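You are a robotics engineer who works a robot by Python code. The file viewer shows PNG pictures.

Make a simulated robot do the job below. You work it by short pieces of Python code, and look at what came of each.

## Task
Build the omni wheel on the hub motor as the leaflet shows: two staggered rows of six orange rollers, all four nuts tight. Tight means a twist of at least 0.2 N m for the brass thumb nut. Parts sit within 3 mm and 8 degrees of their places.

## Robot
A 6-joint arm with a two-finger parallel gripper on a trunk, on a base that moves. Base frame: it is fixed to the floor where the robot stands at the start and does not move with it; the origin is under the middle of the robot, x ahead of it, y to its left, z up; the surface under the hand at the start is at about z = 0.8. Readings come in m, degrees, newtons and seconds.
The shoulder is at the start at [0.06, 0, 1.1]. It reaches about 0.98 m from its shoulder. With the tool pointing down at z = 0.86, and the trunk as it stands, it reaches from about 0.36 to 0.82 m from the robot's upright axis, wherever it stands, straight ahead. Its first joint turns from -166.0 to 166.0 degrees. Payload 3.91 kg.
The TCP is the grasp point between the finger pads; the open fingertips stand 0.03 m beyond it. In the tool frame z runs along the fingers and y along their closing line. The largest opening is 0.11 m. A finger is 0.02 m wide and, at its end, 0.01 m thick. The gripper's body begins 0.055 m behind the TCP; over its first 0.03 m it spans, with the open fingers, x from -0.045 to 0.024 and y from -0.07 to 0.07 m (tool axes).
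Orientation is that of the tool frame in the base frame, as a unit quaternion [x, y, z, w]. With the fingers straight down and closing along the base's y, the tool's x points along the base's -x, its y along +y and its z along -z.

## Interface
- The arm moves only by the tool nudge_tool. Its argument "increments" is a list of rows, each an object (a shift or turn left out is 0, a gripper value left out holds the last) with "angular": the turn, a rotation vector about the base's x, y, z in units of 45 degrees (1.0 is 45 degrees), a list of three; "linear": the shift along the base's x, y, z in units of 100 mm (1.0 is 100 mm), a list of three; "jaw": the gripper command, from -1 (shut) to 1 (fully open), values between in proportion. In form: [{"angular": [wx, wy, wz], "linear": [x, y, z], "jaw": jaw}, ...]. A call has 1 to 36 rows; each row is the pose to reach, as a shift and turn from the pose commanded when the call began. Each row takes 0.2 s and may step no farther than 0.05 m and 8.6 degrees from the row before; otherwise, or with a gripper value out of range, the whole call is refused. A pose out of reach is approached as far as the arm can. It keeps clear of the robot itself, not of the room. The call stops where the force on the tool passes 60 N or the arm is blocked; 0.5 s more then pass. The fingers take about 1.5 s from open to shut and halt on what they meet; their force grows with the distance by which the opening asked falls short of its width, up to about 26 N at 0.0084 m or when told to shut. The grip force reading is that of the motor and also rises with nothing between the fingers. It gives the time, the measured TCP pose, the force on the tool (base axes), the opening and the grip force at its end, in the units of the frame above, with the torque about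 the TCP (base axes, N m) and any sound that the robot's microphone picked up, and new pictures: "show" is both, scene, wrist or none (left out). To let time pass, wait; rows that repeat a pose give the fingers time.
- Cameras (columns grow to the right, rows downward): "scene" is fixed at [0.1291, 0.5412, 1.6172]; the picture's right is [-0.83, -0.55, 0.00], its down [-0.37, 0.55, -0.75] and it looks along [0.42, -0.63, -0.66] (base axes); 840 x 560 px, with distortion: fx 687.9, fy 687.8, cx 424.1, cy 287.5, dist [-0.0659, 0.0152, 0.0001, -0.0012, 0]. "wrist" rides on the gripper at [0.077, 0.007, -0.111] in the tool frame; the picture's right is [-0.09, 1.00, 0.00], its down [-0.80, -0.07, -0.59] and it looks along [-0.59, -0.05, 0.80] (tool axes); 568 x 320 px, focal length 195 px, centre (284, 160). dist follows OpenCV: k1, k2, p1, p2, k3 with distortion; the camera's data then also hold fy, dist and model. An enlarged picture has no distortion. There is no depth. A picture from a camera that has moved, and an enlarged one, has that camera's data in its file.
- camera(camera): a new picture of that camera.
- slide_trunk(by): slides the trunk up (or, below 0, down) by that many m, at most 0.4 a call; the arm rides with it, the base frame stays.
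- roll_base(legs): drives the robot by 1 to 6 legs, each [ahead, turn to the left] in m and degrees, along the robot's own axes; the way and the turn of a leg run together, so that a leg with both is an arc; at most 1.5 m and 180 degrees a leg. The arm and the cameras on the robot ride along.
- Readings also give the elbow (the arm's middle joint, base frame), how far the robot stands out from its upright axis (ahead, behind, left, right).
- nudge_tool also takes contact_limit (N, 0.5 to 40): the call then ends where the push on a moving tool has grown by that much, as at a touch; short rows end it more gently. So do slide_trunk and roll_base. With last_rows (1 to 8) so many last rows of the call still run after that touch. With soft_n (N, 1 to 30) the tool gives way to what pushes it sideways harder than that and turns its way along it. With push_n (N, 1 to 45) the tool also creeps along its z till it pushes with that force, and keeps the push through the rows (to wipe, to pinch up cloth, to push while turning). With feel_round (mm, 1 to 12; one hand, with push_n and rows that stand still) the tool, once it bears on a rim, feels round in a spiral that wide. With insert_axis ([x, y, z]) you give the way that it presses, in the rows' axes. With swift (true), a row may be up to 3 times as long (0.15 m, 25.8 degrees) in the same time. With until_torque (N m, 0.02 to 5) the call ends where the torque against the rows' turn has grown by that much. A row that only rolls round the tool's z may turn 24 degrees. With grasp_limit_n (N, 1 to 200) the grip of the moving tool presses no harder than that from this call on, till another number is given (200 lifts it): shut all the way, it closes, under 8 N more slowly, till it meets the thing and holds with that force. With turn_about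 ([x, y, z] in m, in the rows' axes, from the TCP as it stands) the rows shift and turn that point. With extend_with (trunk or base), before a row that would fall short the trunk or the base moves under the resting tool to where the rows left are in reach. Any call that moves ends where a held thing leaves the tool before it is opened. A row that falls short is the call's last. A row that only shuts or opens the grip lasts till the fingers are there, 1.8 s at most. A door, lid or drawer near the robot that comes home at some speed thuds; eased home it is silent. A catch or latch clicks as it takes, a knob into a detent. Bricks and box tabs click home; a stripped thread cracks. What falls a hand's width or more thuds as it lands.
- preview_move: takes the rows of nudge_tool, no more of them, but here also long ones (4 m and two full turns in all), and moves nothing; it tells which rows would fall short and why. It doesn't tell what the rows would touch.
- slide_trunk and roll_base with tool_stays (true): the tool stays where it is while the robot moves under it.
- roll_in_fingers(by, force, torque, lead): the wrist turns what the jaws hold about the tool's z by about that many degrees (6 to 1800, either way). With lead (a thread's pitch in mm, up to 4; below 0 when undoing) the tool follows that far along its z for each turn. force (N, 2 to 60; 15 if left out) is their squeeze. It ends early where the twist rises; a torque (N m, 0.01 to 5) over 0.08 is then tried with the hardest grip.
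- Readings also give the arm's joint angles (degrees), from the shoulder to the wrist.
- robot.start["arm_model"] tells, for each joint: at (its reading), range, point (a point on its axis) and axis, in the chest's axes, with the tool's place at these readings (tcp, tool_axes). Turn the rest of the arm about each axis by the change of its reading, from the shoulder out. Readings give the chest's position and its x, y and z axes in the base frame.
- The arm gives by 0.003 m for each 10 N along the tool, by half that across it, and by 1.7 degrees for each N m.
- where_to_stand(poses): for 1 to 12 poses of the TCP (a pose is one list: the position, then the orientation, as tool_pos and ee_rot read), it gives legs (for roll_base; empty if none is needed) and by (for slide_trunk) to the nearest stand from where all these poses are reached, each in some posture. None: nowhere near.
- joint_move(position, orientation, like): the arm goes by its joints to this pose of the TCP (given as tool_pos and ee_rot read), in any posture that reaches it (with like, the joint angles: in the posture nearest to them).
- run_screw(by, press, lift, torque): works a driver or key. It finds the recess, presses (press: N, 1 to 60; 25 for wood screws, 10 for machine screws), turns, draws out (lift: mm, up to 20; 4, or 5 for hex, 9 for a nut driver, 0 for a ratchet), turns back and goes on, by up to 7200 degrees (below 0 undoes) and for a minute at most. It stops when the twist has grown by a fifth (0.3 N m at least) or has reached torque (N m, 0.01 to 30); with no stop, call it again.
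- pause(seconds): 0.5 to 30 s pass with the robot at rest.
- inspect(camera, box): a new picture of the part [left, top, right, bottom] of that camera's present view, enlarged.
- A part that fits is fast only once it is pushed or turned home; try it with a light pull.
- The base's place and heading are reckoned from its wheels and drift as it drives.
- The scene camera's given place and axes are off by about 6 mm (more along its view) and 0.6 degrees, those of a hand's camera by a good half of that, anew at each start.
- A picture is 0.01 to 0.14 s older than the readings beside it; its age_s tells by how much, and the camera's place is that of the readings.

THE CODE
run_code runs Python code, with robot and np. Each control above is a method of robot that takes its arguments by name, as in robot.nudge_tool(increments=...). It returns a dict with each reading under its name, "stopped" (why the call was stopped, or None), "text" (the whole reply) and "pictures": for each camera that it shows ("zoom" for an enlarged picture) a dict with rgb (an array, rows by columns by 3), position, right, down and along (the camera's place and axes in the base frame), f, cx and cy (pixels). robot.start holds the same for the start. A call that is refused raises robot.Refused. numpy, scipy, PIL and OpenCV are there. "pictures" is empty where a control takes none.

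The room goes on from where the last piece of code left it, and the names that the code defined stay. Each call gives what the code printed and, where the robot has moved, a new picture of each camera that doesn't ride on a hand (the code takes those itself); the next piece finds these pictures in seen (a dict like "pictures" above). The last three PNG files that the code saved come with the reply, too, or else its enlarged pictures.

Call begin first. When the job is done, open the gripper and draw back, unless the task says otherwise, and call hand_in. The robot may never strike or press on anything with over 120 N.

Request:
begin()

```text
The code runs in /workdir/runs/start0.
time: 0.0
tool_pos: [0.428, -0.0357, 1.1519]
ee_rot: [0.0, 1.0, 0.0, 0.0]
ft_force: [0.6, -0.3, -0.8]
moment: [0.0, -0.02, 0.02]
opening: 0.11
grasp_force: 0.1
joint angles: [5.6, -1.6, 0.0, 120.2, 0.0, 61.4, -5.6]
elbow: [0.0846, -0.0037, 1.5027]
trunk travel left (down, up): [-0.525, 0.085]
robot x, y, heading: [0.0008, 0.0025, 0.1]
stands out: [0.474, 0.26, 0.263, 0.263]
chest position: [-0.0, -0.0002, 1.1]
chest axes: [[1.0, 0.0, -0.0001], [0.0, 1.0, 0.0], [0.0001, 0.0, 1.0]]
at 0 s; pictures: scene
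```

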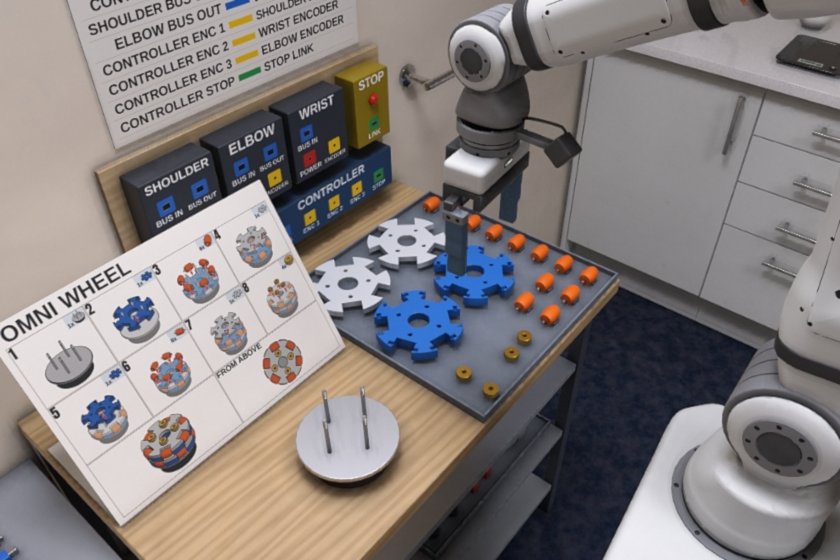

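```python
from PIL import Image
import json
def save(p,name):
    Image.fromarray(np.asarray(p['rgb']).astype(np.uint8)).save(name)
print({k:(v if k not in('pictures',) else list(v)) for k,v in robot.start.items()})
r=robot.inspect(camera='scene',box=[0,170,360,530]); save(r['pictures']['zoom'],'a.png'); print(r['text'])
print({k:v for k,v in r['pictures']['zoom'].items() if k!='rgb'}, r['pictures']['zoom']['rgb'].shape)
r=robot.inspect(camera='scene',box=[300,170,630,430]); save(r['pictures']['zoom'],'b.png')
r=robot.camera(camera='wrist'); save(r['pictures']['wrist'],'c.png')
print({k:v for k,v in r['pictures']['wrist'].items() if k!='rgb'})
```

```text
{'stopped': None, 'text': 'time: 0.0\ntool_pos: [0.428, -0.0357, 1.1519]\nee_rot: [0.0, 1.0, 0.0, 0.0]\nft_force: [0.6, -0.3, -0.8]\nmoment: [0.0, -0.02, 0.02]\nopening: 0.11\ngrasp_force: 0.1\njoint angles: [5.6, -1.6, 0.0, 120.2, 0.0, 61.4, -5.6]\nelbow: [0.0846, -0.0037, 1.5027]\ntrunk travel left (down, up): [-0.525, 0.085]\nrobot x, y, heading: [0.0008, 0.0025, 0.1]\nstands out: [0.474, 0.26, 0.263, 0.263]\nchest position: [-0.0, -0.0002, 1.1]\nchest axes: [[1.0, 0.0, -0.0001], [0.0, 1.0, 0.0], [0.0001, 0.0, 1.0]]', 'time': 0.0, 'tool_pos': [0.428, -0.0357, 1.1519], 'ee_rot': [0.0, 1.0, 0.0, 0.0], 'ft_force': [0.6, -0.3, -0.8], 'moment': [0.0, -0.02, 0.02], 'opening': 0.11, 'grasp_force': 0.1, 'joint angles': [5.6, -1.6, 0.0, 120.2, 0.0, 61.4, -5.6], 'elbow': [0.0846, -0.0037, 1.5027], 'trunk travel left (down, up)': [-0.525, 0.085], 'robot x, y, heading': [0.0008, 0.0025, 0.1], 'stands out': [0.474, 0.26, 0.263, 0.263], 'chest position': [-0.0, -0.0002, 1.1], 'chest axes': [[1.0, 0.0, -0.0001], [0.0, 1.0, 0.0], [0.0001, 0.0, 1.0]], 'pictures': ['scene', 'wrist'], 'arm_model': {'at': [5.59, -1.58, 0.0, 120.2, -0.01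, 61.38, -5.58], 'range': [[-164.0, 164.0], [-84.0, 118.0], [0.0, 0.0], [2.0, 147.0], [-164.0, 164.0], [-115.0, 115.0], [-172.0, 172.0]], 'point': [[0.0599, 0.0, -0.1598], [0.0599, 0.0, 0.0002], [0.0566, 0.0003, 0.1201], [0.0865, -0.0026, 0.4011], [0.208, -0.0145, 0.3775], [0.4278, -0.0361, 0.257], [0.4278, -0.0361, 0.187]], 'axis': [[0.0001, 0.0, -1.0], [0.0975, 0.9952, 0.0], [0.0, 0.0, 0.0], [0.0975, 0.9952, 0.0], [0.8737, -0.0856, -0.4789], [0.0974, 0.9952, -0.0001], [0.0, -0.0001, -1.0]], 'slides': [False, False, False, False, False, False, False], 'tcp': [0.4278, -0.0361, 0.052], 'tool_axes': [[-1.0, 0.0002, 0.0], [0.0002, 1.0, -0.0001], [0.0, -0.0001, -1.0]]}}
1.52 times; it has an f, cx and cy of its own
{'position': array([0.1291, 0.5412, 1.6172]), 'right': array([-0.8331, -0.5531,  0.    ]), 'down': array([-0.3652,  0.5501, -0.751 ]), 'along': array([ 0.4154, -0.6257, -0.6603]), 'f': 1048.5, 'cx': 680.4, 'cy': 183.4, 'age_s': 0.112} (564, 840, 3)
{'position': array([ 0.3507, -0.0286,  1.2636]), 'right': array([0.0881, 0.9961, 0.001 ]), 'down': array([ 0.8008, -0.0715,  0.5946]), 'along': array([ 0.5924, -0.0516, -0.8039]), 'f': 194.7, 'cx': 284.0, 'cy': 160.0, 'age_s': 0.038}
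at 0 s; pictures: a.png, b.png, c.png
```

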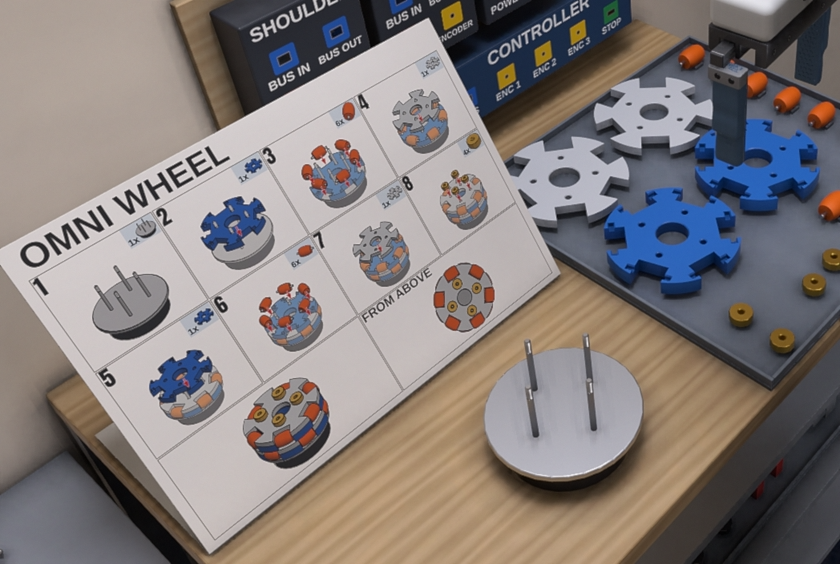

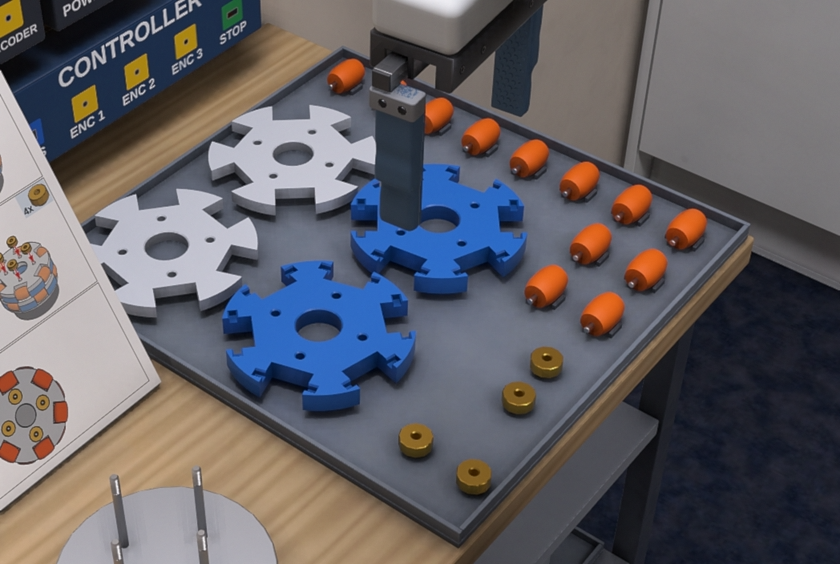

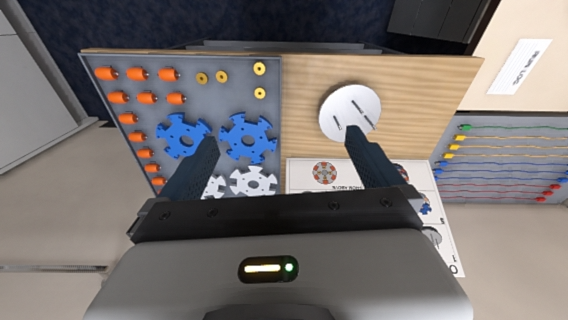

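```python
def zoom(cam,box,name=None):
    r=robot.inspect(camera=cam,box=[int(round(b)) for b in box]); p=r['pictures']['zoom']
    if name: save(p,name)
    return p
zoom('scene',[30,280,180,390],'a.png')
zoom('scene',[160,195,310,315],'b.png')
zoom('scene',[60,330,220,480],'c.png')
```

```text
at 0 s; pictures: a.png, b.png, c.png
```

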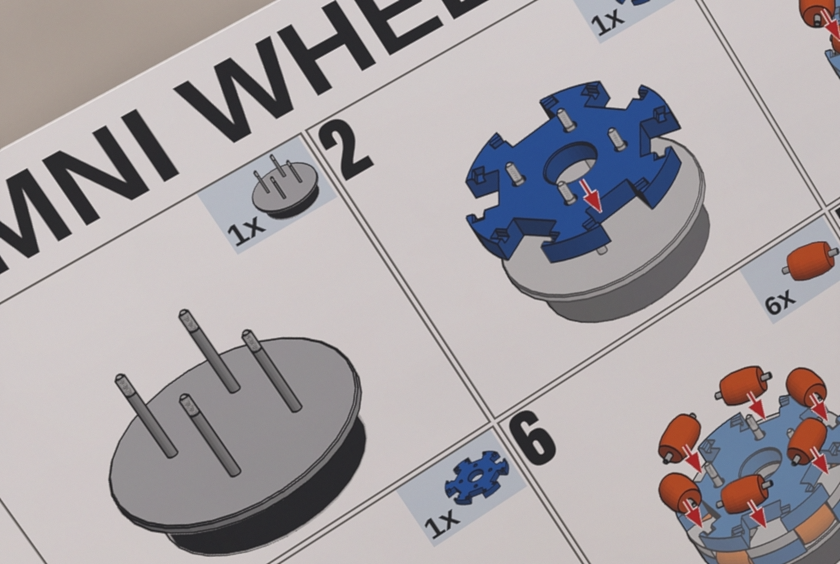

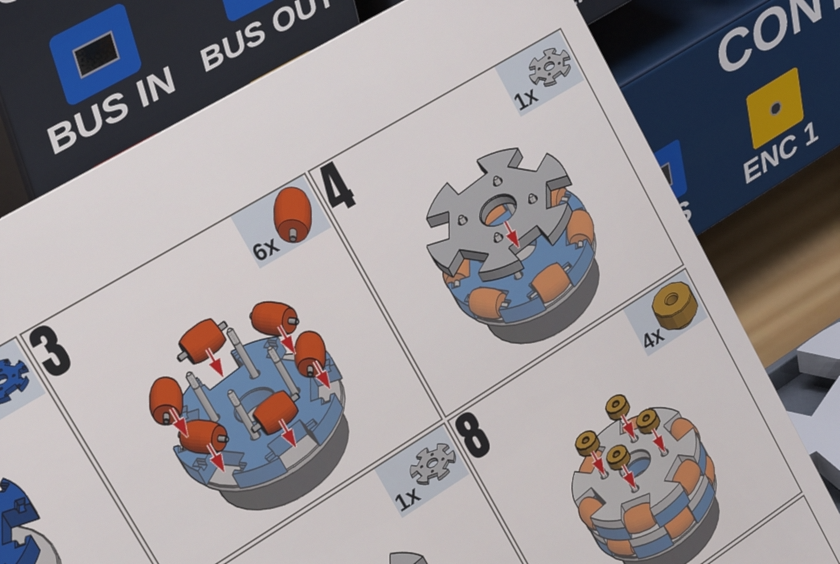

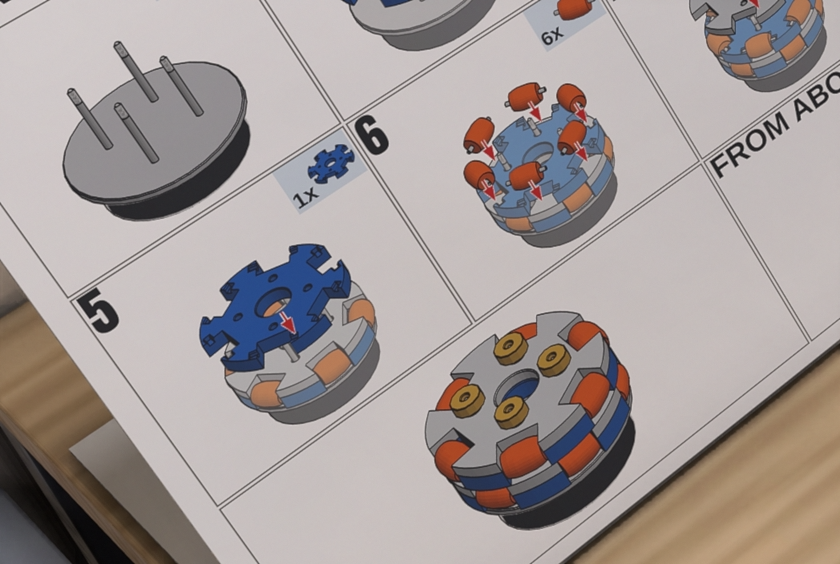

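```python
zoom('scene',[190,250,330,350],'a.png')
zoom('scene',[210,320,330,400],'b.png')
zoom('scene',[270,375,430,495],'c.png')
```

```text
at 0 s; pictures: a.png, b.png, c.png
```

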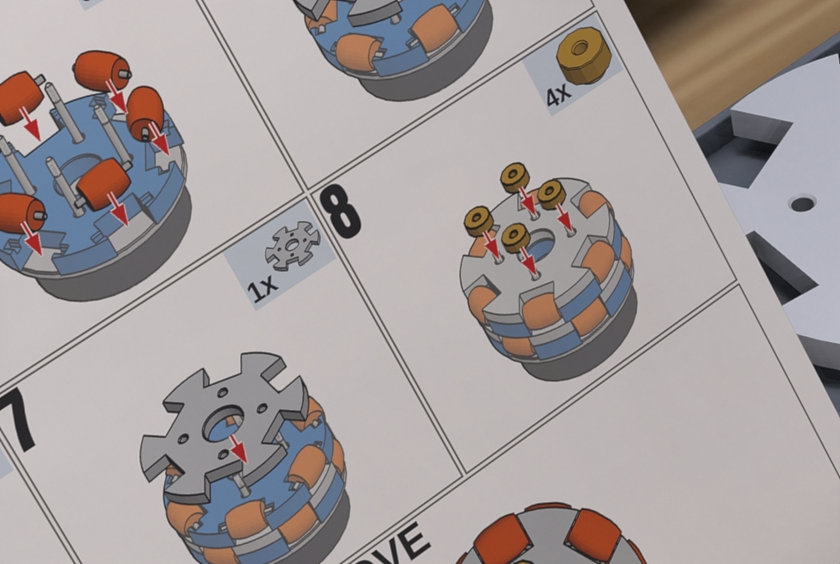

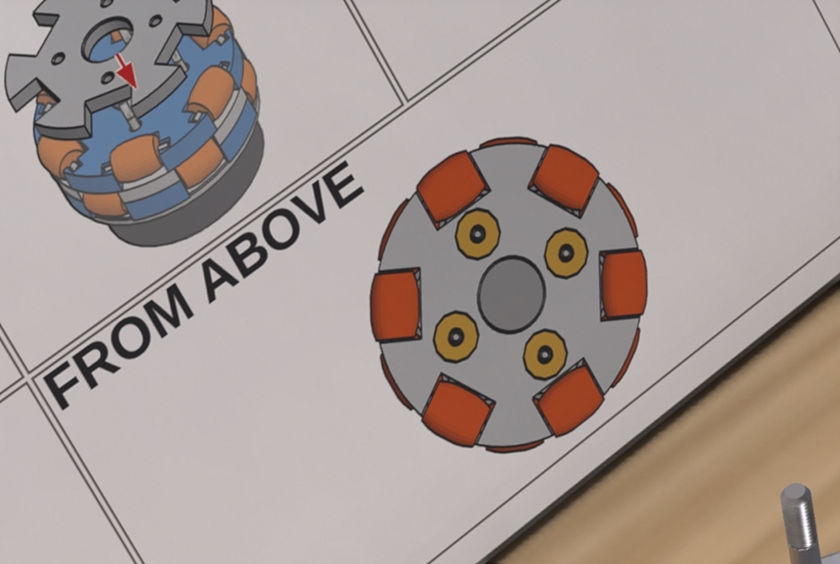

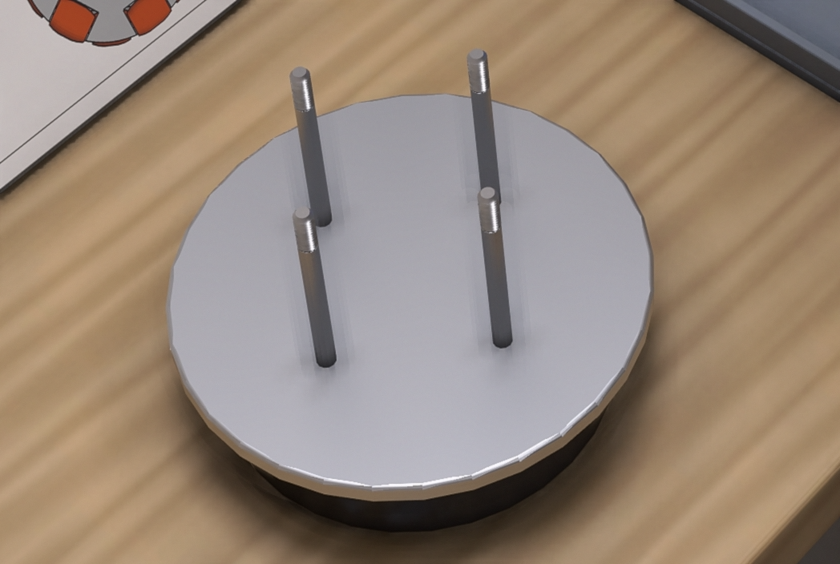

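```python
zoom('scene',[360,280,480,370],'a.png')
zoom('scene',[490,240,610,340],'b.png')
zoom('scene',[300,205,460,325],'c.png')
```

```text
at 0 s; pictures: a.png, b.png, c.png
```

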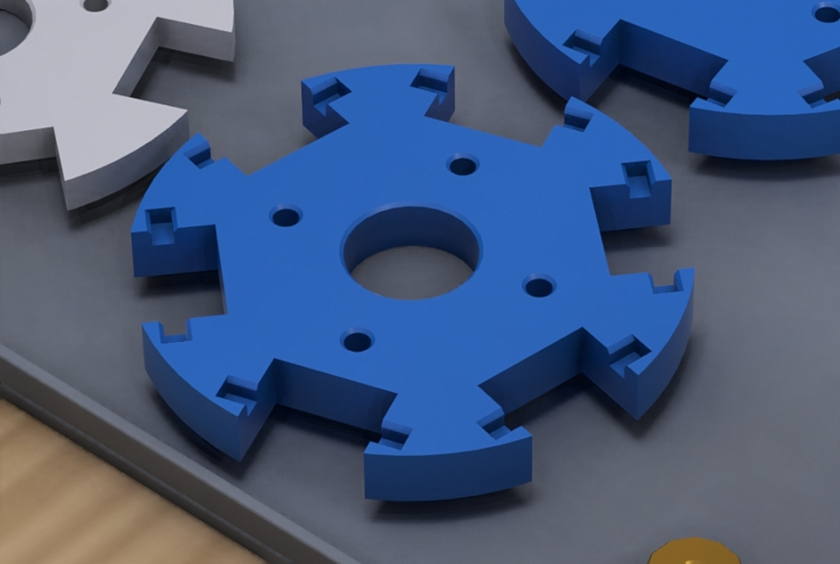

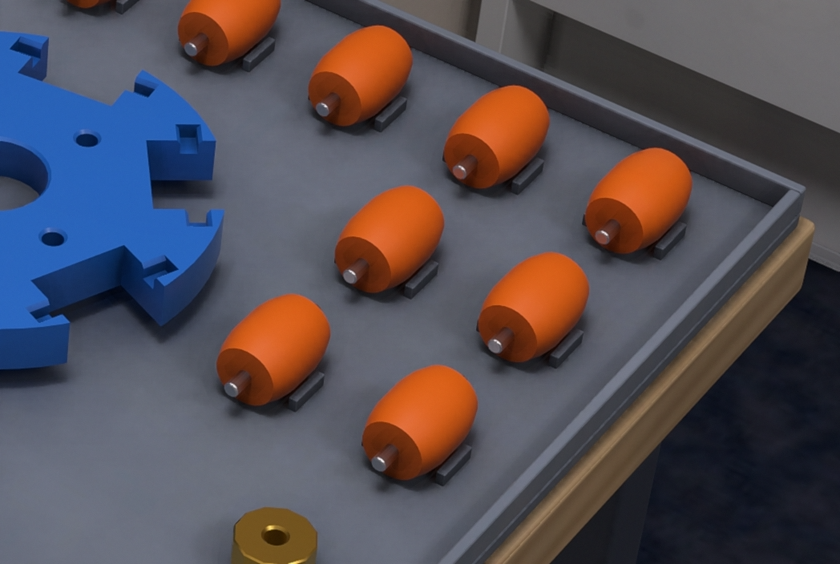

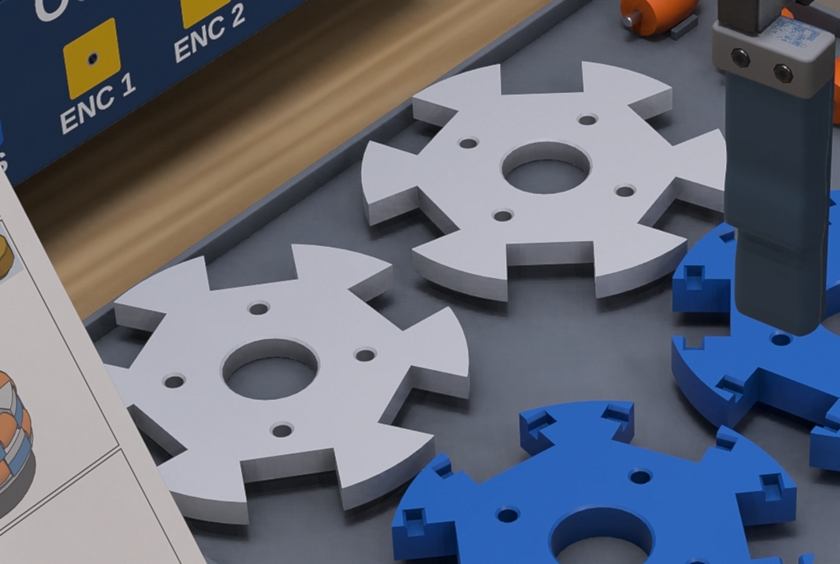

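```python
import cv2, time
from scipy.spatial.transform import Rotation as Rot
from scipy.optimize import least_squares
S0=robot.start['pictures']['scene']
print({k:v for k,v in S0.items() if k!='rgb'})
def ray(p,u,v):
    if 'dist' in p and p['dist'] is not None:
        K=np.array([[p['f'],0,p['cx']],[0,p.get('fy',p['f']),p['cy']],[0,0,1]])
        x,y=cv2.undistortPoints(np.array([[[u,v]]],float),K,np.array(p['dist'],float))[0,0]
    else:
        x,y=(u-p['cx'])/p['f'],(v-p['cy'])/p['f']
    d=np.array(p['along'])+x*np.array(p['right'])+y*np.array(p['down'])
    return np.array(p['position']),d/np.linalg.norm(d)
def onz(p,u,v,z):
    o,d=ray(p,u,v); return o+d*(z-o[2])/d[2]
for n,(u,v,z) in dict(hub=(348,437,.83),b1=(419,319,.815),b2=(474,272,.815),g1=(407,240,.81),g2=(350,284,.81),n1=(464,372,.81),n2=(491,389,.81),n3=(511,352,.81),n4=(524,336,.81),r1=(550,315,.81),r2=(432,204,.81),r3=(589,275,.81),tc=(486,421,.81),tc2=(619,277,.81),lf=(345,349,.8),lf2=(121,526,.8)).items():
    print(n,onz(S0,u,v,z).round(4))
zoom('wrist',[70,40,300,210],'a.png')
zoom('wrist',[280,60,420,200],'b.png')
```

```text
{'position': array([0.1291, 0.5412, 1.6172]), 'right': array([-0.8331, -0.5531,  0.    ]), 'down': array([-0.3652,  0.5501, -0.751 ]), 'along': array([ 0.4154, -0.6257, -0.6603]), 'f': 687.9, 'cx': 424.1, 'cy': 287.5, 'fy': 687.8, 'dist': array([-0.0659,  0.0152,  0.0001, -0.0012,  0.    ]), 'model': 'radial', 'age_s': 0.112}
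hub [0.5381 0.1168 0.83  ]
b1 [ 0.5966 -0.1475  0.815 ]
b2 [ 0.5819 -0.3045  0.815 ]
g1 [ 0.7412 -0.3211  0.81  ]
g2 [ 0.7525 -0.1583  0.81  ]
n1 [ 0.4745 -0.0917  0.81  ]
n2 [ 0.4223 -0.0849  0.81  ]
n3 [ 0.4335 -0.1701  0.81  ]
n4 [ 0.4327 -0.2139  0.81  ]
r1 [ 0.4189 -0.2833  0.81  ]
r2 [ 0.7677 -0.4503  0.81  ]
r3 [ 0.4055 -0.4188  0.81  ]
tc [ 0.3984 -0.0278  0.81  ]
tc2 [ 0.3574 -0.444   0.81  ]
lf [ 0.6667 -0.0348  0.8   ]
lf2 [0.7119 0.3795 0.8   ]
at 0 s; pictures: a.png, b.png
```

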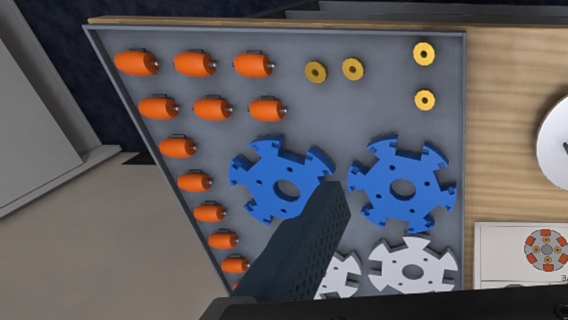

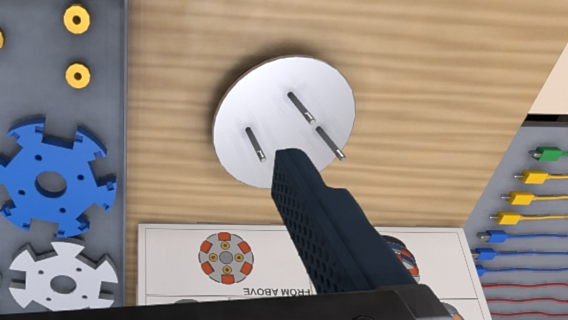

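```python
R0=Rot.from_quat([0,1,0,0])
LAST=dict(robot.start)
def upd(r):
    global LAST
    if 'tool_pos' in r: LAST=r
    return r
def P(): return np.array(LAST['tool_pos'],float)
def Q(): return Rot.from_quat(LAST['ee_rot'])
def RY(yaw,tilt=0,tiltx=0):
    # yaw about base z; tilt about tool y, tiltx about tool x
    return Rot.from_euler('z',yaw,degrees=True)*R0*Rot.from_euler('y',tilt,degrees=True)*Rot.from_euler('x',tiltx,degrees=True)
def yawof(R=None):
    R=Q() if R is None else R
    y=R.apply([0,1,0]); return np.degrees(np.arctan2(-y[0],y[1]))
def jw(o): return float(np.clip(o/0.11*2-1,-1,1))
def st(r=None):
    r=LAST if r is None else r
    R=Rot.from_quat(r['ee_rot'])
    print('t',r['time'],'p',r['tool_pos'],'yaw %.2f'%yawof(R),'z',R.apply([0,0,1]).round(4),'F',r['ft_force'],'M',r['moment'],'op',r['opening'],'gf',r['grasp_force'],'stop',r['stopped'])
def rows_to(dp,rv,step=0.04,astep=7.5,jaw=None,hold=0):
    n=int(max(1,np.ceil(np.linalg.norm(dp)/step),np.ceil(np.degrees(np.linalg.norm(rv))/astep)))
    rows=[]
    for i in list(range(1,n+1))+[n]*hold:
        row={'linear':[float(x) for x in dp*i/n*10],'angular':[float(x) for x in np.degrees(rv)*i/n/45]}
        if jaw is not None: row['jaw']=jaw
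        rows.append(row)
    return rows
def rel(dp=(0,0,0),rv=(0,0,0),step=0.04,astep=7.5,jaw=None,hold=0,**kw):
    rows=rows_to(np.array(dp,float),np.radians(np.array(rv,float)),step,astep,jaw,hold)
    assert len(rows)<=36,len(rows)
    return upd(robot.nudge_tool(increments=rows,**kw))
def goto(p=None,R=None,step=0.04,astep=7.5,jaw=None,hold=0,fine=0,**kw):
    p=P() if p is None else np.array(p,float); R=Q() if R is None else R
    r=rel(p-P(),np.degrees((R*Q().inv()).as_rotvec()),step,astep,jaw,hold,**kw)
    for i in range(fine):
        if r['stopped']: break
        e=p-P(); a=np.degrees((R*Q().inv()).as_rotvec())
        if np.linalg.norm(e)<0.00015 and np.linalg.norm(a)<0.08: break
        r=rel(e,a,hold=1)
    if r['stopped']: print('STOPPED',r['stopped'])
    return r
def grip(o,n=1,**kw):
    return upd(robot.nudge_tool(increments=[{'jaw':jw(o)}]*n,**kw))
def wpic(name=None):
    p=robot.camera(camera='wrist')['pictures']['wrist']
    if name: save(p,name)
    return p
r=goto([0.56,-0.15,0.95],RY(0)); print(r['text'])
r=goto([0.56,-0.15,0.95],RY(0),fine=2); st()
p=wpic('a.png')
```

```text
time: 1.9
tool_pos: [0.5588, -0.1477, 0.9497]
ee_rot: [0.0, 1.0, 0.0, -0.001]
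ft_force: [-0.2, 0.5, -1.1]
moment: [-0.02, -0.03, 0.08]
opening: 0.11
grasp_force: 0.0
joint angles: [16.6, 33.7, 0.0, 105.9, 0.0, 40.5, -16.6]
elbow: [0.3059, -0.0727, 1.4122]
joints allow a turn about the tool's z of: [190.0, -150.0]
trunk travel left (down, up): [-0.525, 0.085]
robot x, y, heading: [0.0008, 0.0025, 0.1]
stands out: [0.616, 0.26, 0.263, 0.263]
chest position: [-0.0004, 0.0001, 1.1001]
chest axes: [[1.0, 0.0, 0.0003], [0.0, 1.0, -0.0003], [-0.0003, 0.0003, 1.0]]
t 3.6 p [0.5584, -0.1523, 0.9491] yaw -0.00 z [ 0.  0. -1.] F [-0.4, 0.1, 0.1] M [0.01, -0.02, 0.02] op 0.11 gf 0.0 stop None
at 4 s; pictures: scene, a.png
```

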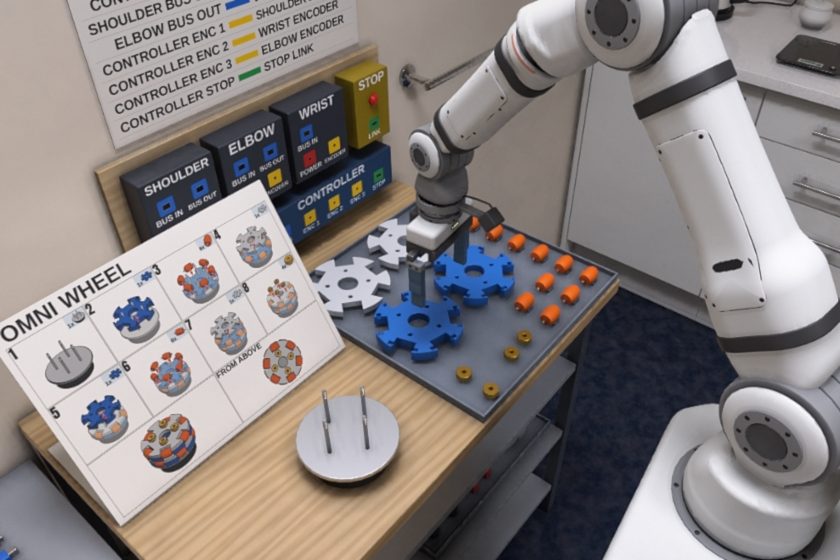

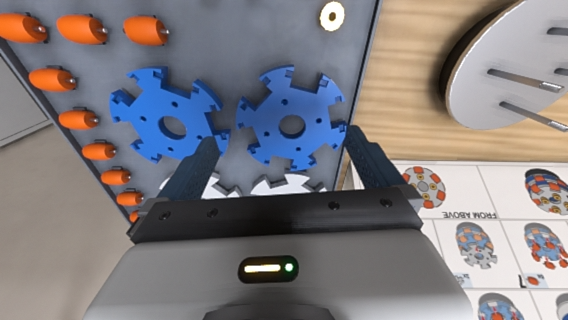

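```python
for d in [(0,0,0),(0,0,0),(0,.001,0),(0,.001,0),(0,.001,0),(0,0,0),(0,-.001,0),(0,-.001,0),(.001,0,0),(.001,0,0),(-.001,0,0),(-.001,0,0),(0,0,.001),(0,0,-.001)]:
    r=rel(d,hold=1); print(d,end=' '); st(); print('    ',r['joint angles'],r['chest position'],r['ee_rot'])
```

```text
(0, 0, 0) t 4.0 p [0.5584, -0.1522, 0.9492] yaw -0.00 z [ 0.  0. -1.] F [0.2, -0.1, -0.2] M [0.01, -0.01, 0.0] op 0.11 gf 0.0 stop None
     [16.9, 33.6, 0.0, 105.9, 0.0, 40.5, -16.9] [0.0001, -0.0002, 1.1] [0.0, 1.0, 0.0, 0.0]
(0, 0, 0) t 4.5 p [0.5584, -0.1522, 0.9492] yaw -0.00 z [ 0.  0. -1.] F [-0.2, -0.5, 0.1] M [0.0, -0.02, -0.01] op 0.11 gf 0.0 stop None
     [16.9, 33.6, 0.0, 105.9, 0.0, 40.5, -16.9] [0.0001, -0.0002, 1.1] [0.0, 1.0, 0.0, 0.0]
(0, 0.001, 0) t 5.2 p [0.5594, -0.1514, 0.9503] yaw -0.00 z [ 0.  0. -1.] F [-0.1, -0.3, -0.5] M [-0.03, 0.02, 0.0] op 0.11 gf 0.0 stop None
     [16.8, 33.5, 0.0, 106.0, 0.0, 40.5, -16.8] [0.0001, -0.0002, 1.1] [0.0, 1.0, 0.0, 0.0]
(0, 0.001, 0) t 5.7 p [0.5596, -0.1503, 0.9508] yaw -0.00 z [ 0.  0. -1.] F [0.3, 0.2, 0.7] M [0.0, 0.01, 0.07] op 0.11 gf 0.1 stop None
     [16.7, 33.5, 0.0, 106.0, 0.0, 40.5, -16.7] [0.0001, -0.0001, 1.1] [0.0, 1.0, 0.0, 0.0]
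(0, 0.001, 0) t 6.2 p [0.5597, -0.1492, 0.9495] yaw -0.00 z [ 0.  0. -1.] F [-1.0, 0.6, 0.8] M [0.02, -0.01, -0.03] op 0.11 gf 0.1 stop None
     [16.6, 33.5, 0.0, 106.1, 0.0, 40.4, -16.6] [0.0001, -0.0002, 1.1] [0.0, 1.0, 0.0, 0.0]
(0, 0, 0) t 6.7 p [0.5597, -0.1491, 0.9496] yaw -0.00 z [ 0.  0. -1.] F [0.4, 0.3, 0.1] M [-0.01, -0.01, -0.01] op 0.11 gf 0.0 stop None
     [16.6, 33.5, 0.0, 106.1, 0.0, 40.4, -16.6] [0.0001, -0.0002, 1.1] [0.0, 1.0, 0.0, 0.0]
(0, -0.001, 0) t 7.2 p [0.5603, -0.1505, 0.9499] yaw -0.00 z [ 0.  0. -1.] F [0.0, 0.2, -0.5] M [0.0, 0.04, 0.02] op 0.11 gf 0.1 stop None
     [16.7, 33.6, 0.0, 106.0, 0.0, 40.5, -16.7] [0.0001, -0.0002, 1.1] [0.0, 1.0, 0.0, 0.0]
(0, -0.001, 0) t 7.7 p [0.5595, -0.1508, 0.9501] yaw -0.00 z [ 0.  0. -1.] F [0.9, 0.2, -0.6] M [0.0, 0.03, -0.01] op 0.11 gf 0.1 stop None
     [16.8, 33.6, 0.0, 106.1, 0.0, 40.4, -16.8] [0.0001, -0.0002, 1.1] [0.0, 1.0, 0.0, 0.0]
(0.001, 0, 0) t 8.3 p [0.5602, -0.1496, 0.9487] yaw -0.00 z [ 0.  0. -1.] F [0.2, -0.9, 0.2] M [0.0, 0.02, 0.0] op 0.11 gf 0.0 stop None
     [16.8, 33.8, 0.0, 105.8, 0.0, 40.5, -16.7] [0.0003, -0.0002, 1.1] [0.0, 1.0, 0.0, 0.0]
(0.001, 0, 0) t 8.7 p [0.5602, -0.1495, 0.9488] yaw -0.00 z [ 0.  0. -1.] F [0.0, -0.1, -0.6] M [0.02, 0.01, -0.02] op 0.11 gf 0.1 stop None
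     [16.7, 33.8, 0.0, 105.8, 0.0, 40.5, -16.7] [0.0001, -0.0002, 1.1] [0.0, 1.0, 0.0, 0.0]
(-0.001, 0, 0) t 9.2 p [0.5602, -0.1495, 0.9489] yaw -0.00 z [ 0.  0. -1.] F [-0.3, -0.9, 0.3] M [-0.01, -0.01, 0.0] op 0.11 gf 0.0 stop None
     [16.7, 33.8, 0.0, 105.8, 0.0, 40.5, -16.7] [0.0001, -0.0002, 1.1] [0.0, 1.0, 0.0, 0.0]
(-0.001, 0, 0) t 9.7 p [0.5612, -0.1507, 0.9494] yaw -0.00 z [ 0.  0. -1.] F [0.5, -0.1, 0.5] M [0.01, 0.02, 0.02] op 0.11 gf 0.0 stop None
     [16.8, 33.6, 0.0, 105.8, 0.0, 40.5, -16.8] [-0.0, -0.0002, 1.1] [0.0, 1.0, 0.0, 0.0]
(0, 0, 0.001) t 10.5 p [0.56, -0.1518, 0.9509] yaw -0.00 z [ 0.  0. -1.] F [-0.1, 0.7, 0.0] M [-0.03, -0.04, -0.03] op 0.11 gf 0.1 stop None
     [16.8, 33.5, 0.0, 105.9, 0.0, 40.6, -16.8] [0.0002, -0.0002, 1.1] [0.0, 1.0, 0.0, 0.0]
(0, 0, -0.001) t 11.0 p [0.5594, -0.1512, 0.9509] yaw -0.00 z [ 0.  0. -1.] F [-0.6, -0.5, 0.4] M [0.0, 0.01, 0.02] op 0.11 gf 0.1 stop None
     [16.8, 33.6, 0.0, 105.9, 0.0, 40.5, -16.8] [0.0002, -0.0002, 1.1] [0.0, 1.0, 0.0, 0.0]
at 11 s; pictures: scene
```

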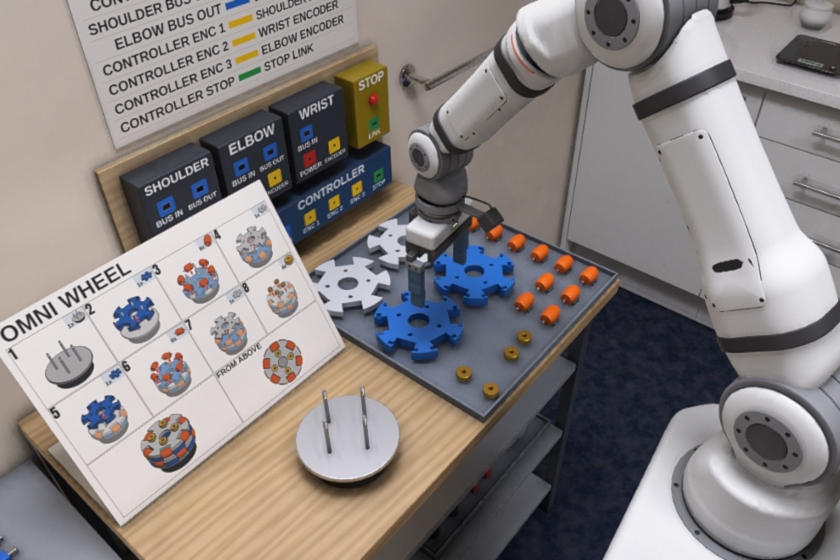

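```python
def gray(p): return cv2.cvtColor(np.asarray(p['rgb']).astype(np.uint8),cv2.COLOR_RGB2GRAY).astype(np.float32)
box=[240,95,340,155]
ref=zoom('wrist',box,'a.png'); print({k:v for k,v in ref.items() if k!='rgb'})
g0=gray(ref); win=cv2.createHanningWindow(g0.shape[::-1],cv2.CV_32F)
cum=np.zeros(3)
for d in [(0,0,0),(0,.001,0),(0,-.001,0),(.001,0,0),(-.001,0,0),(0,.0005,0),(0,.0005,0),(0,-.001,0),(0.02,0.02,0),(-.02,-.02,0),(-0.02,-0.02,0),(.02,.02,0),(0,0,.03),(0,0,-.03),(0,0,0)]:
    r=rel(d,hold=1); cum+=d
    if np.linalg.norm(cum)>0.005: continue
    p=zoom('wrist',box)
    s,_=cv2.phaseCorrelate(g0.copy(),gray(p),win)
    print(cum.round(4),r['tool_pos'],p['position'],p['along'],np.round(s,2))
```

```text
{'position': array([ 0.4831, -0.1418,  1.0624]), 'right': array([ 8.93e-02,  9.96e-01, -2.00e-04]), 'down': array([ 0.8006, -0.0717,  0.5949]), 'along': array([ 0.5924, -0.0532, -0.8038]), 'f': 1038.2, 'cx': 252.0, 'cy': 346.7, 'age_s': 0.033}
[0. 0. 0.] [0.5594, -0.1512, 0.951] [ 0.483  -0.1418  1.0625] [ 0.5927 -0.0533 -0.8036] [-0.03 -0.2 ]
[0.    0.001 0.   ] [0.5605, -0.1485, 0.9502] [ 0.4828 -0.1424  1.0611] [ 0.5908 -0.0536 -0.8051] [-5.77 -1.13]
[0. 0. 0.] [0.5603, -0.1498, 0.9501] [ 0.4829 -0.1437  1.0605] [ 0.5922 -0.0525 -0.8041] [-0.13 -0.35]
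[0.001 0.    0.   ] [0.5606, -0.1495, 0.9503] [ 0.4848 -0.1431  1.061 ] [ 0.5913 -0.0536 -0.8047] [-2.46 -4.99]
[0. 0. 0.] [0.5597, -0.1513, 0.9486] [ 0.4815 -0.1433  1.0606] [ 0.5917 -0.0521 -0.8045] [-0.17 -0.45]
[0.     0.0005 0.    ] [0.5597, -0.1513, 0.9486] [ 0.4814 -0.1432  1.0606] [ 0.5918 -0.0522 -0.8044] [-0.2  -0.43]
[0.    0.001 0.   ] [0.5594, -0.1501, 0.9503] [ 0.4832 -0.1417  1.0625] [ 0.5926 -0.0523 -0.8038] [-3.66 -0.58]
[0. 0. 0.] [0.5593, -0.152, 0.9494] [ 0.4821 -0.1447  1.0612] [ 0.591  -0.0514 -0.8051] [1.78 0.13]
[0. 0. 0.] [0.5596, -0.1519, 0.9503] [ 0.4816 -0.1447  1.0614] [ 0.5923 -0.052  -0.804 ] [5.61 2.3 ]
[0. 0. 0.] [0.5597, -0.1513, 0.9491] [ 0.4811 -0.143   1.0624] [ 0.5919 -0.0538 -0.8042] [0.88 2.48]
[0. 0. 0.] [0.5586, -0.1498, 0.9492] [ 0.4807 -0.1436  1.0606] [ 0.5916 -0.0531 -0.8045] [-0.52  6.  ]
[0. 0. 0.] [0.5584, -0.1497, 0.9494] [ 0.4804 -0.1435  1.0608] [ 0.5918 -0.0531 -0.8043] [-0.72  6.2 ]
at 20 s; pictures: scene, a.png
```

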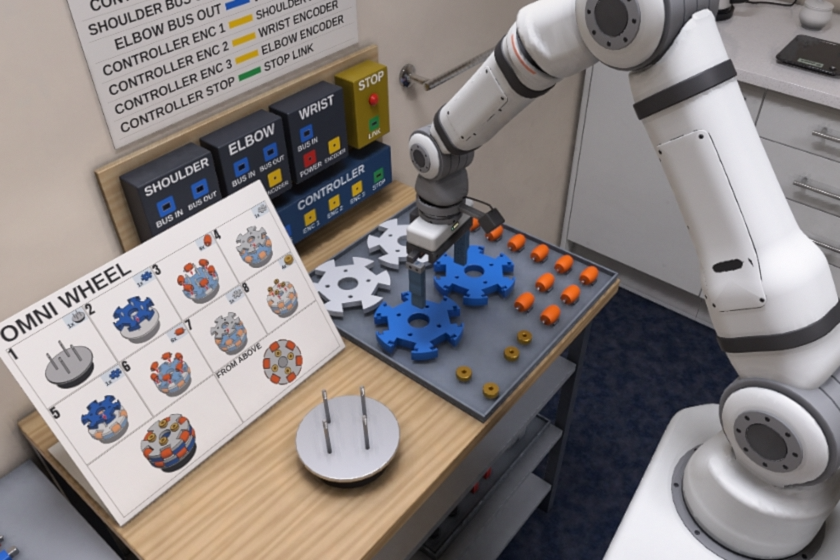

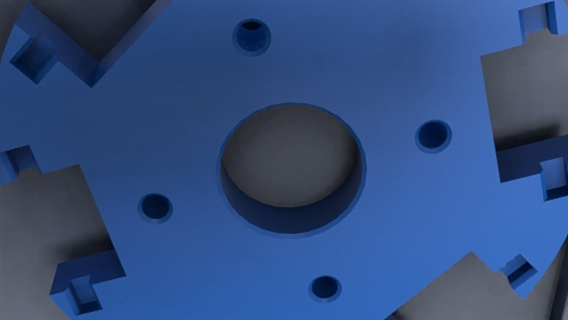

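```python
def camR(p): 
    M=np.array([p['right'],p['down'],p['along']]).T
    return Rot.from_matrix(M)
p=wpic(); r=LAST
# nominal mount
CT0=np.array([0.077,0.007,-0.111]); 
print(Q().inv().apply(p['position']-P()), (Q().inv()*camR(p)).as_matrix().round(4))
W0=robot.start['pictures']['wrist']
print(R0.inv().apply(W0['position']-np.array(robot.start['tool_pos'])), (R0.inv()*camR(W0)).as_matrix().round(4))
def tri(obs):
    A=np.zeros((3,3));b=np.zeros(3)
    for o,d in obs:
        M=np.eye(3)-np.outer(d,d);A+=M;b+=M@o
    x=np.linalg.solve(A,b)
    return x,[float(np.linalg.norm(np.cross(x-o,d)).round(4)) for o,d in obs]
print('leaf BR',tri([ray(S0,345,349),ray(W0,286.5,157.5)]))
print('leaf BL',tri([ray(S0,121,526),ray(W0,429,161)]))
print('leaf TL',tri([ray(S0,-22,322),ray(W0,466,276)]))
def proj(p,X):
    X=np.atleast_2d(X)-p['position']; z=X@p['along']
    return np.stack([p['cx']+p['f']*(X@p['right'])/z,p['cy']+p['f']*(X@p['down'])/z],-1)
def tiles(cam,box,mag=5.0,full=None):
    W,H=(568,320) if cam=='wrist' else (840,560)
    tw,th=W/mag,H/mag
    l,t,rr,b=max(0,box[0]),max(0,box[1]),min(W,box[2]),min(H,box[3])
    nx=int(max(1,np.ceil((rr-l-tw)/(tw*0.88))+1)); ny=int(max(1,np.ceil((b-t-th)/(th*0.8))+1))
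    xs=np.linspace(l,rr-tw,nx) if nx>1 else [(l+rr-tw)/2]; ys=np.linspace(t,b-th,ny) if ny>1 else [(t+b-th)/2]
    out=[]
    for y in ys:
        for x in xs:
            x=min(max(x,0),W-tw);y=min(max(y,0),H-th)
            out.append(zoom(cam,[x,y,x+tw,y+th]))
    return out
def mosaic(ts):
    f=ts[0]['f']
    H,W=ts[0]['rgb'].shape[:2]
    x0=min(-t['cx']/t['f'] for t in ts);x1=max((W-t['cx'])/t['f'] for t in ts)
    y0=min(-t['cy']/t['f'] for t in ts);y1=max((H-t['cy'])/t['f'] for t in ts)
    w,h=int((x1-x0)*f),int((y1-y0)*f);cx,cy=-x0*f,-y0*f
    acc=np.zeros((h,w,3),np.float32);wt=np.zeros((h,w),np.float32)
    yy,xx=np.mgrid[0:H,0:W]; w0=(np.minimum(np.minimum(xx,W-1-xx),np.minimum(yy,H-1-yy)).astype(np.float32)+0.01)
    for t in ts:
        s=f/t['f']; M=np.array([[s,0,cx-s*t['cx']],[0,s,cy-s*t['cy']]])
        im=cv2.warpAffine(t['rgb'].astype(np.float32),M,(w,h),flags=cv2.INTER_CUBIC,borderMode=cv2.BORDER_REPLICATE); ww=cv2.warpAffine(w0,M,(w,h))
        acc+=im*ww[...,None];wt+=ww
    m={k:ts[0][k] for k in('position','right','down','along')}
    m.update(rgb=np.clip(acc/np.maximum(wt,1e-6)[...,None],0,255).astype(np.uint8),f=f,cx=cx,cy=cy)
    return m
def look(pts,mag=5.0,pad=6,name=None):
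    p=wpic(); uv=proj(p,np.array(pts))
    m=mosaic(tiles('wrist',[uv[:,0].min()-pad,uv[:,1].min()-pad,uv[:,0].max()+pad,uv[:,1].max()+pad],mag))
    m['tp']=P();m['tR']=Q();m['full']=p['rgb'];m['joints']=LAST['joint angles']
    if name: save(m,name)
    return m
def ring(c,r,zs,n=12):
    return np.array([[c[0]+r*np.cos(a),c[1]+r*np.sin(a),z] for a in np.linspace(0,2*np.pi,n,endpoint=False) for z in zs])
t=time.time()
m=look(ring((0.5966,-0.1475),0.078,[0.8,0.82]),name='a.png'); print(time.time()-t,m['rgb'].shape)
V=[m]
```

```text
[ 0.078   0.0062 -0.1114] [[-8.890e-02 -8.011e-01 -5.918e-01]
 [ 9.960e-01 -7.120e-02 -5.310e-02]
 [ 4.000e-04 -5.942e-01  8.043e-01]]
[ 0.0773  0.0071 -0.1117] [[-0.0881 -0.8008 -0.5924]
 [ 0.9961 -0.0715 -0.0516]
 [-0.001  -0.5947  0.804 ]]
leaf BR (array([ 0.68665792, -0.05025857,  0.78328661]), [0.0075, 0.0075])
leaf BL (array([0.73034828, 0.37562253, 0.79019059]), [0.0094, 0.0094])
leaf TL (array([0.88568848, 0.35845702, 1.05770129]), [0.0025, 0.0025])
3.5495240688323975 (618, 634, 3)
at 20 s; pictures: a.png
```

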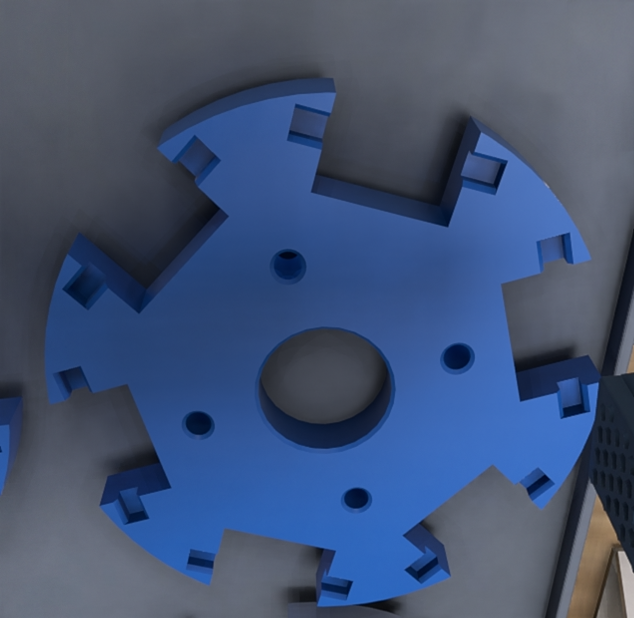

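```python
B1=np.array([0.597,-0.150])
def u2(a): return np.array([np.cos(np.radians(a)),np.sin(np.radians(a))])
for yaw,z,off,tilt in [(-45,0.93,0.04,0),(-90,0.95,0.04,0),(-135,0.92,0.04,0),(-170,0.96,0.04,0),(-60,1.0,0.0,0),(45,0.92,0.045,0),(90,0.96,0.04,0),(135,0.94,0.04,0),(20,0.90,0.05,0)]:
    c=B1-off*u2(yaw)
    r=goto([c[0],c[1],z],RY(yaw,tilt),hold=2); st()
    if r['stopped']: break
    V.append(look(ring(B1,0.078,[0.8,0.82])))
def sheet(ims,name,cols=3,w=420):
    ims=[np.asarray(i['rgb'] if isinstance(i,dict) else i) for i in ims]
    ims=[cv2.resize(i,(w,int(i.shape[0]*w/i.shape[1])),interpolation=cv2.INTER_AREA) for i in ims]
    h=max(i.shape[0] for i in ims); rows=int(np.ceil(len(ims)/cols))
    o=np.zeros((rows*h,cols*w,3),np.uint8)
    for k,i in enumerate(ims): o[(k//cols)*h:(k//cols)*h+i.shape[0],(k%cols)*w:(k%cols+1)*w]=i
    Image.fromarray(o).save(name)
sheet(V[1:],'a.png')
```

```text
t 22.4 p [0.5701, -0.1249, 0.9301] yaw -44.92 z [ 0.0015  0.0037 -1.    ] F [0.4, -0.6, 0.9] M [-0.02, -0.04, 0.01] op 0.11 gf 0.0 stop None
t 24.3 p [0.598, -0.1081, 0.9489] yaw -90.00 z [-0.0057  0.     -1.    ] F [0.9, 0.6, -0.3] M [-0.02, 0.0, 0.03] op 0.11 gf 0.1 stop None
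t 26.3 p [0.6246, -0.1208, 0.9203] yaw -135.33 z [ 0.0026 -0.0011 -1.    ] F [-0.5, -1.2, -0.5] M [-0.03, 0.0, 0.01] op 0.11 gf 0.0 stop None
t 27.8 p [0.6352, -0.144, 0.9614] yaw -169.90 z [-0.0022  0.0018 -1.    ] F [-0.9, -0.3, -0.2] M [0.0, 0.01, -0.01] op 0.11 gf 0.1 stop None
t 31.3 p [0.5976, -0.151, 1.0002] yaw -59.65 z [ 0.0062 -0.0012 -1.    ] F [-0.1, -0.2, 0.1] M [0.0, 0.03, -0.03] op 0.11 gf 0.0 stop None
t 34.6 p [0.5641, -0.1826, 0.9181] yaw 44.67 z [ 0.0034 -0.0029 -1.    ] F [0.3, 0.6, 0.3] M [0.02, -0.01, 0.0] op 0.11 gf 0.1 stop None
t 36.5 p [0.5988, -0.1876, 0.9606] yaw 90.49 z [-0.0014 -0.0014 -1.    ] F [-0.4, -0.7, 0.2] M [0.01, 0.01, 0.02] op 0.11 gf 0.1 stop None
t 38.2 p [0.625, -0.178, 0.9403] yaw 134.72 z [-0.0052 -0.0022 -1.    ] F [0.5, -1.0, -0.6] M [0.01, 0.0, 0.02] op 0.11 gf 0.1 stop None
t 41.9 p [0.5498, -0.168, 0.899] yaw 19.81 z [ 7.0e-04 -3.9e-03 -1.0e+00] F [0.6, 0.2, -0.2] M [0.02, -0.02, -0.01] op 0.11 gf 0.1 stop None
at 42 s; pictures: scene, a.png
```

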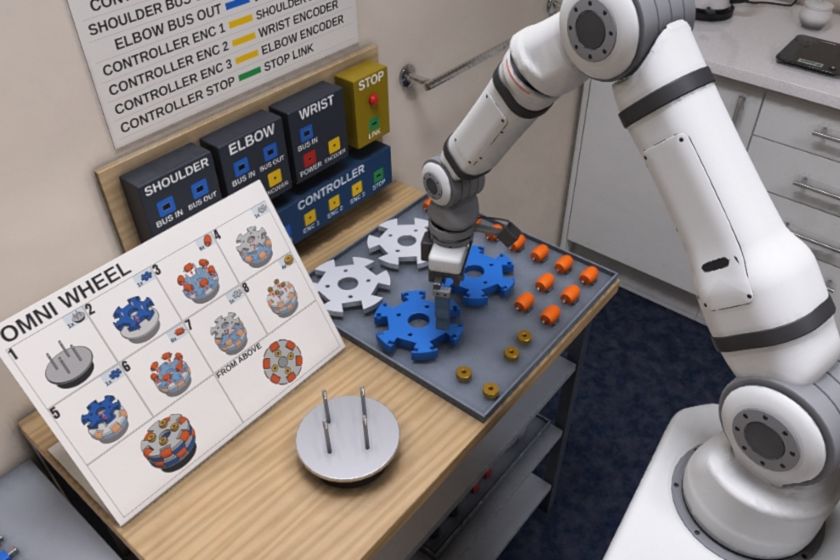

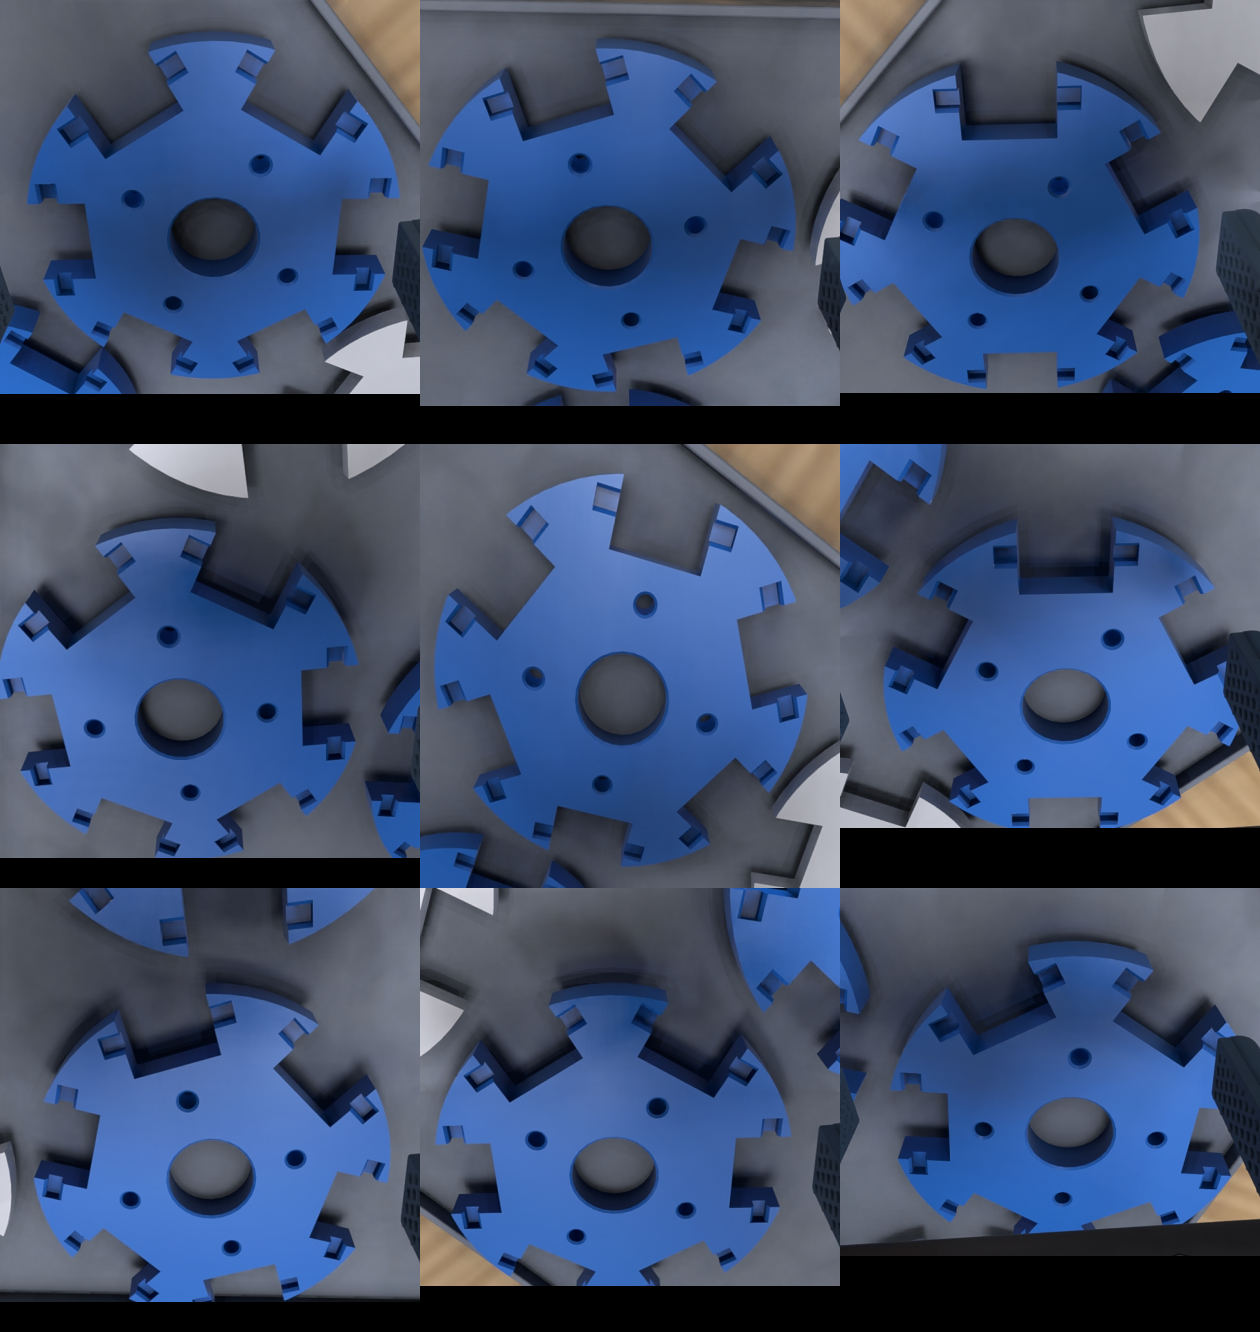

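```python
def sc(k,u,v):
    s=V[k]['rgb'].shape[1]/420; i=k-1
    return ray(V[k],(u-(i%3)*420)*s,(v-(i//3)*444)*s)
obs=[ray(V[0],325,389),sc(1,213,237),sc(2,606,246),sc(3,1014,256),sc(4,179,717),sc(5,622,698),sc(6,1066,706),sc(7,211,1178),sc(8,614,1175),sc(9,1071,1132)]
c,e=tri(obs);print(c,e)
def rect(p,c,z,half=0.08,res=0.0002,yaw=0):
    n=int(2*half/res); g=(np.arange(n)-n/2+0.5)*res
    A,B=np.meshgrid(g,-g)  # A right = x', B up = y'
    ca,sa=np.cos(np.radians(yaw)),np.sin(np.radians(yaw))
    X=np.stack([c[0]+ca*A-sa*B,c[1]+sa*A+ca*B,np.full_like(A,z)],-1).reshape(-1,3)
    uv=proj(p,X).astype(np.float32).reshape(n,n,2)
    return cv2.remap(np.asarray(p['rgb']).astype(np.uint8),uv[...,0],uv[...,1],cv2.INTER_CUBIC)
Image.fromarray(rect(V[5],c,c[2],res=0.00016)).save('a.png')
Image.fromarray(rect(V[0],c,c[2],res=0.00016)).save('b.png')
```

```text
[ 0.59252571 -0.14113917  0.84168486] [0.0035, 0.0022, 0.0028, 0.0049, 0.004, 0.0037, 0.0039, 0.0039, 0.0052, 0.0032]
at 42 s; pictures: a.png, b.png
```

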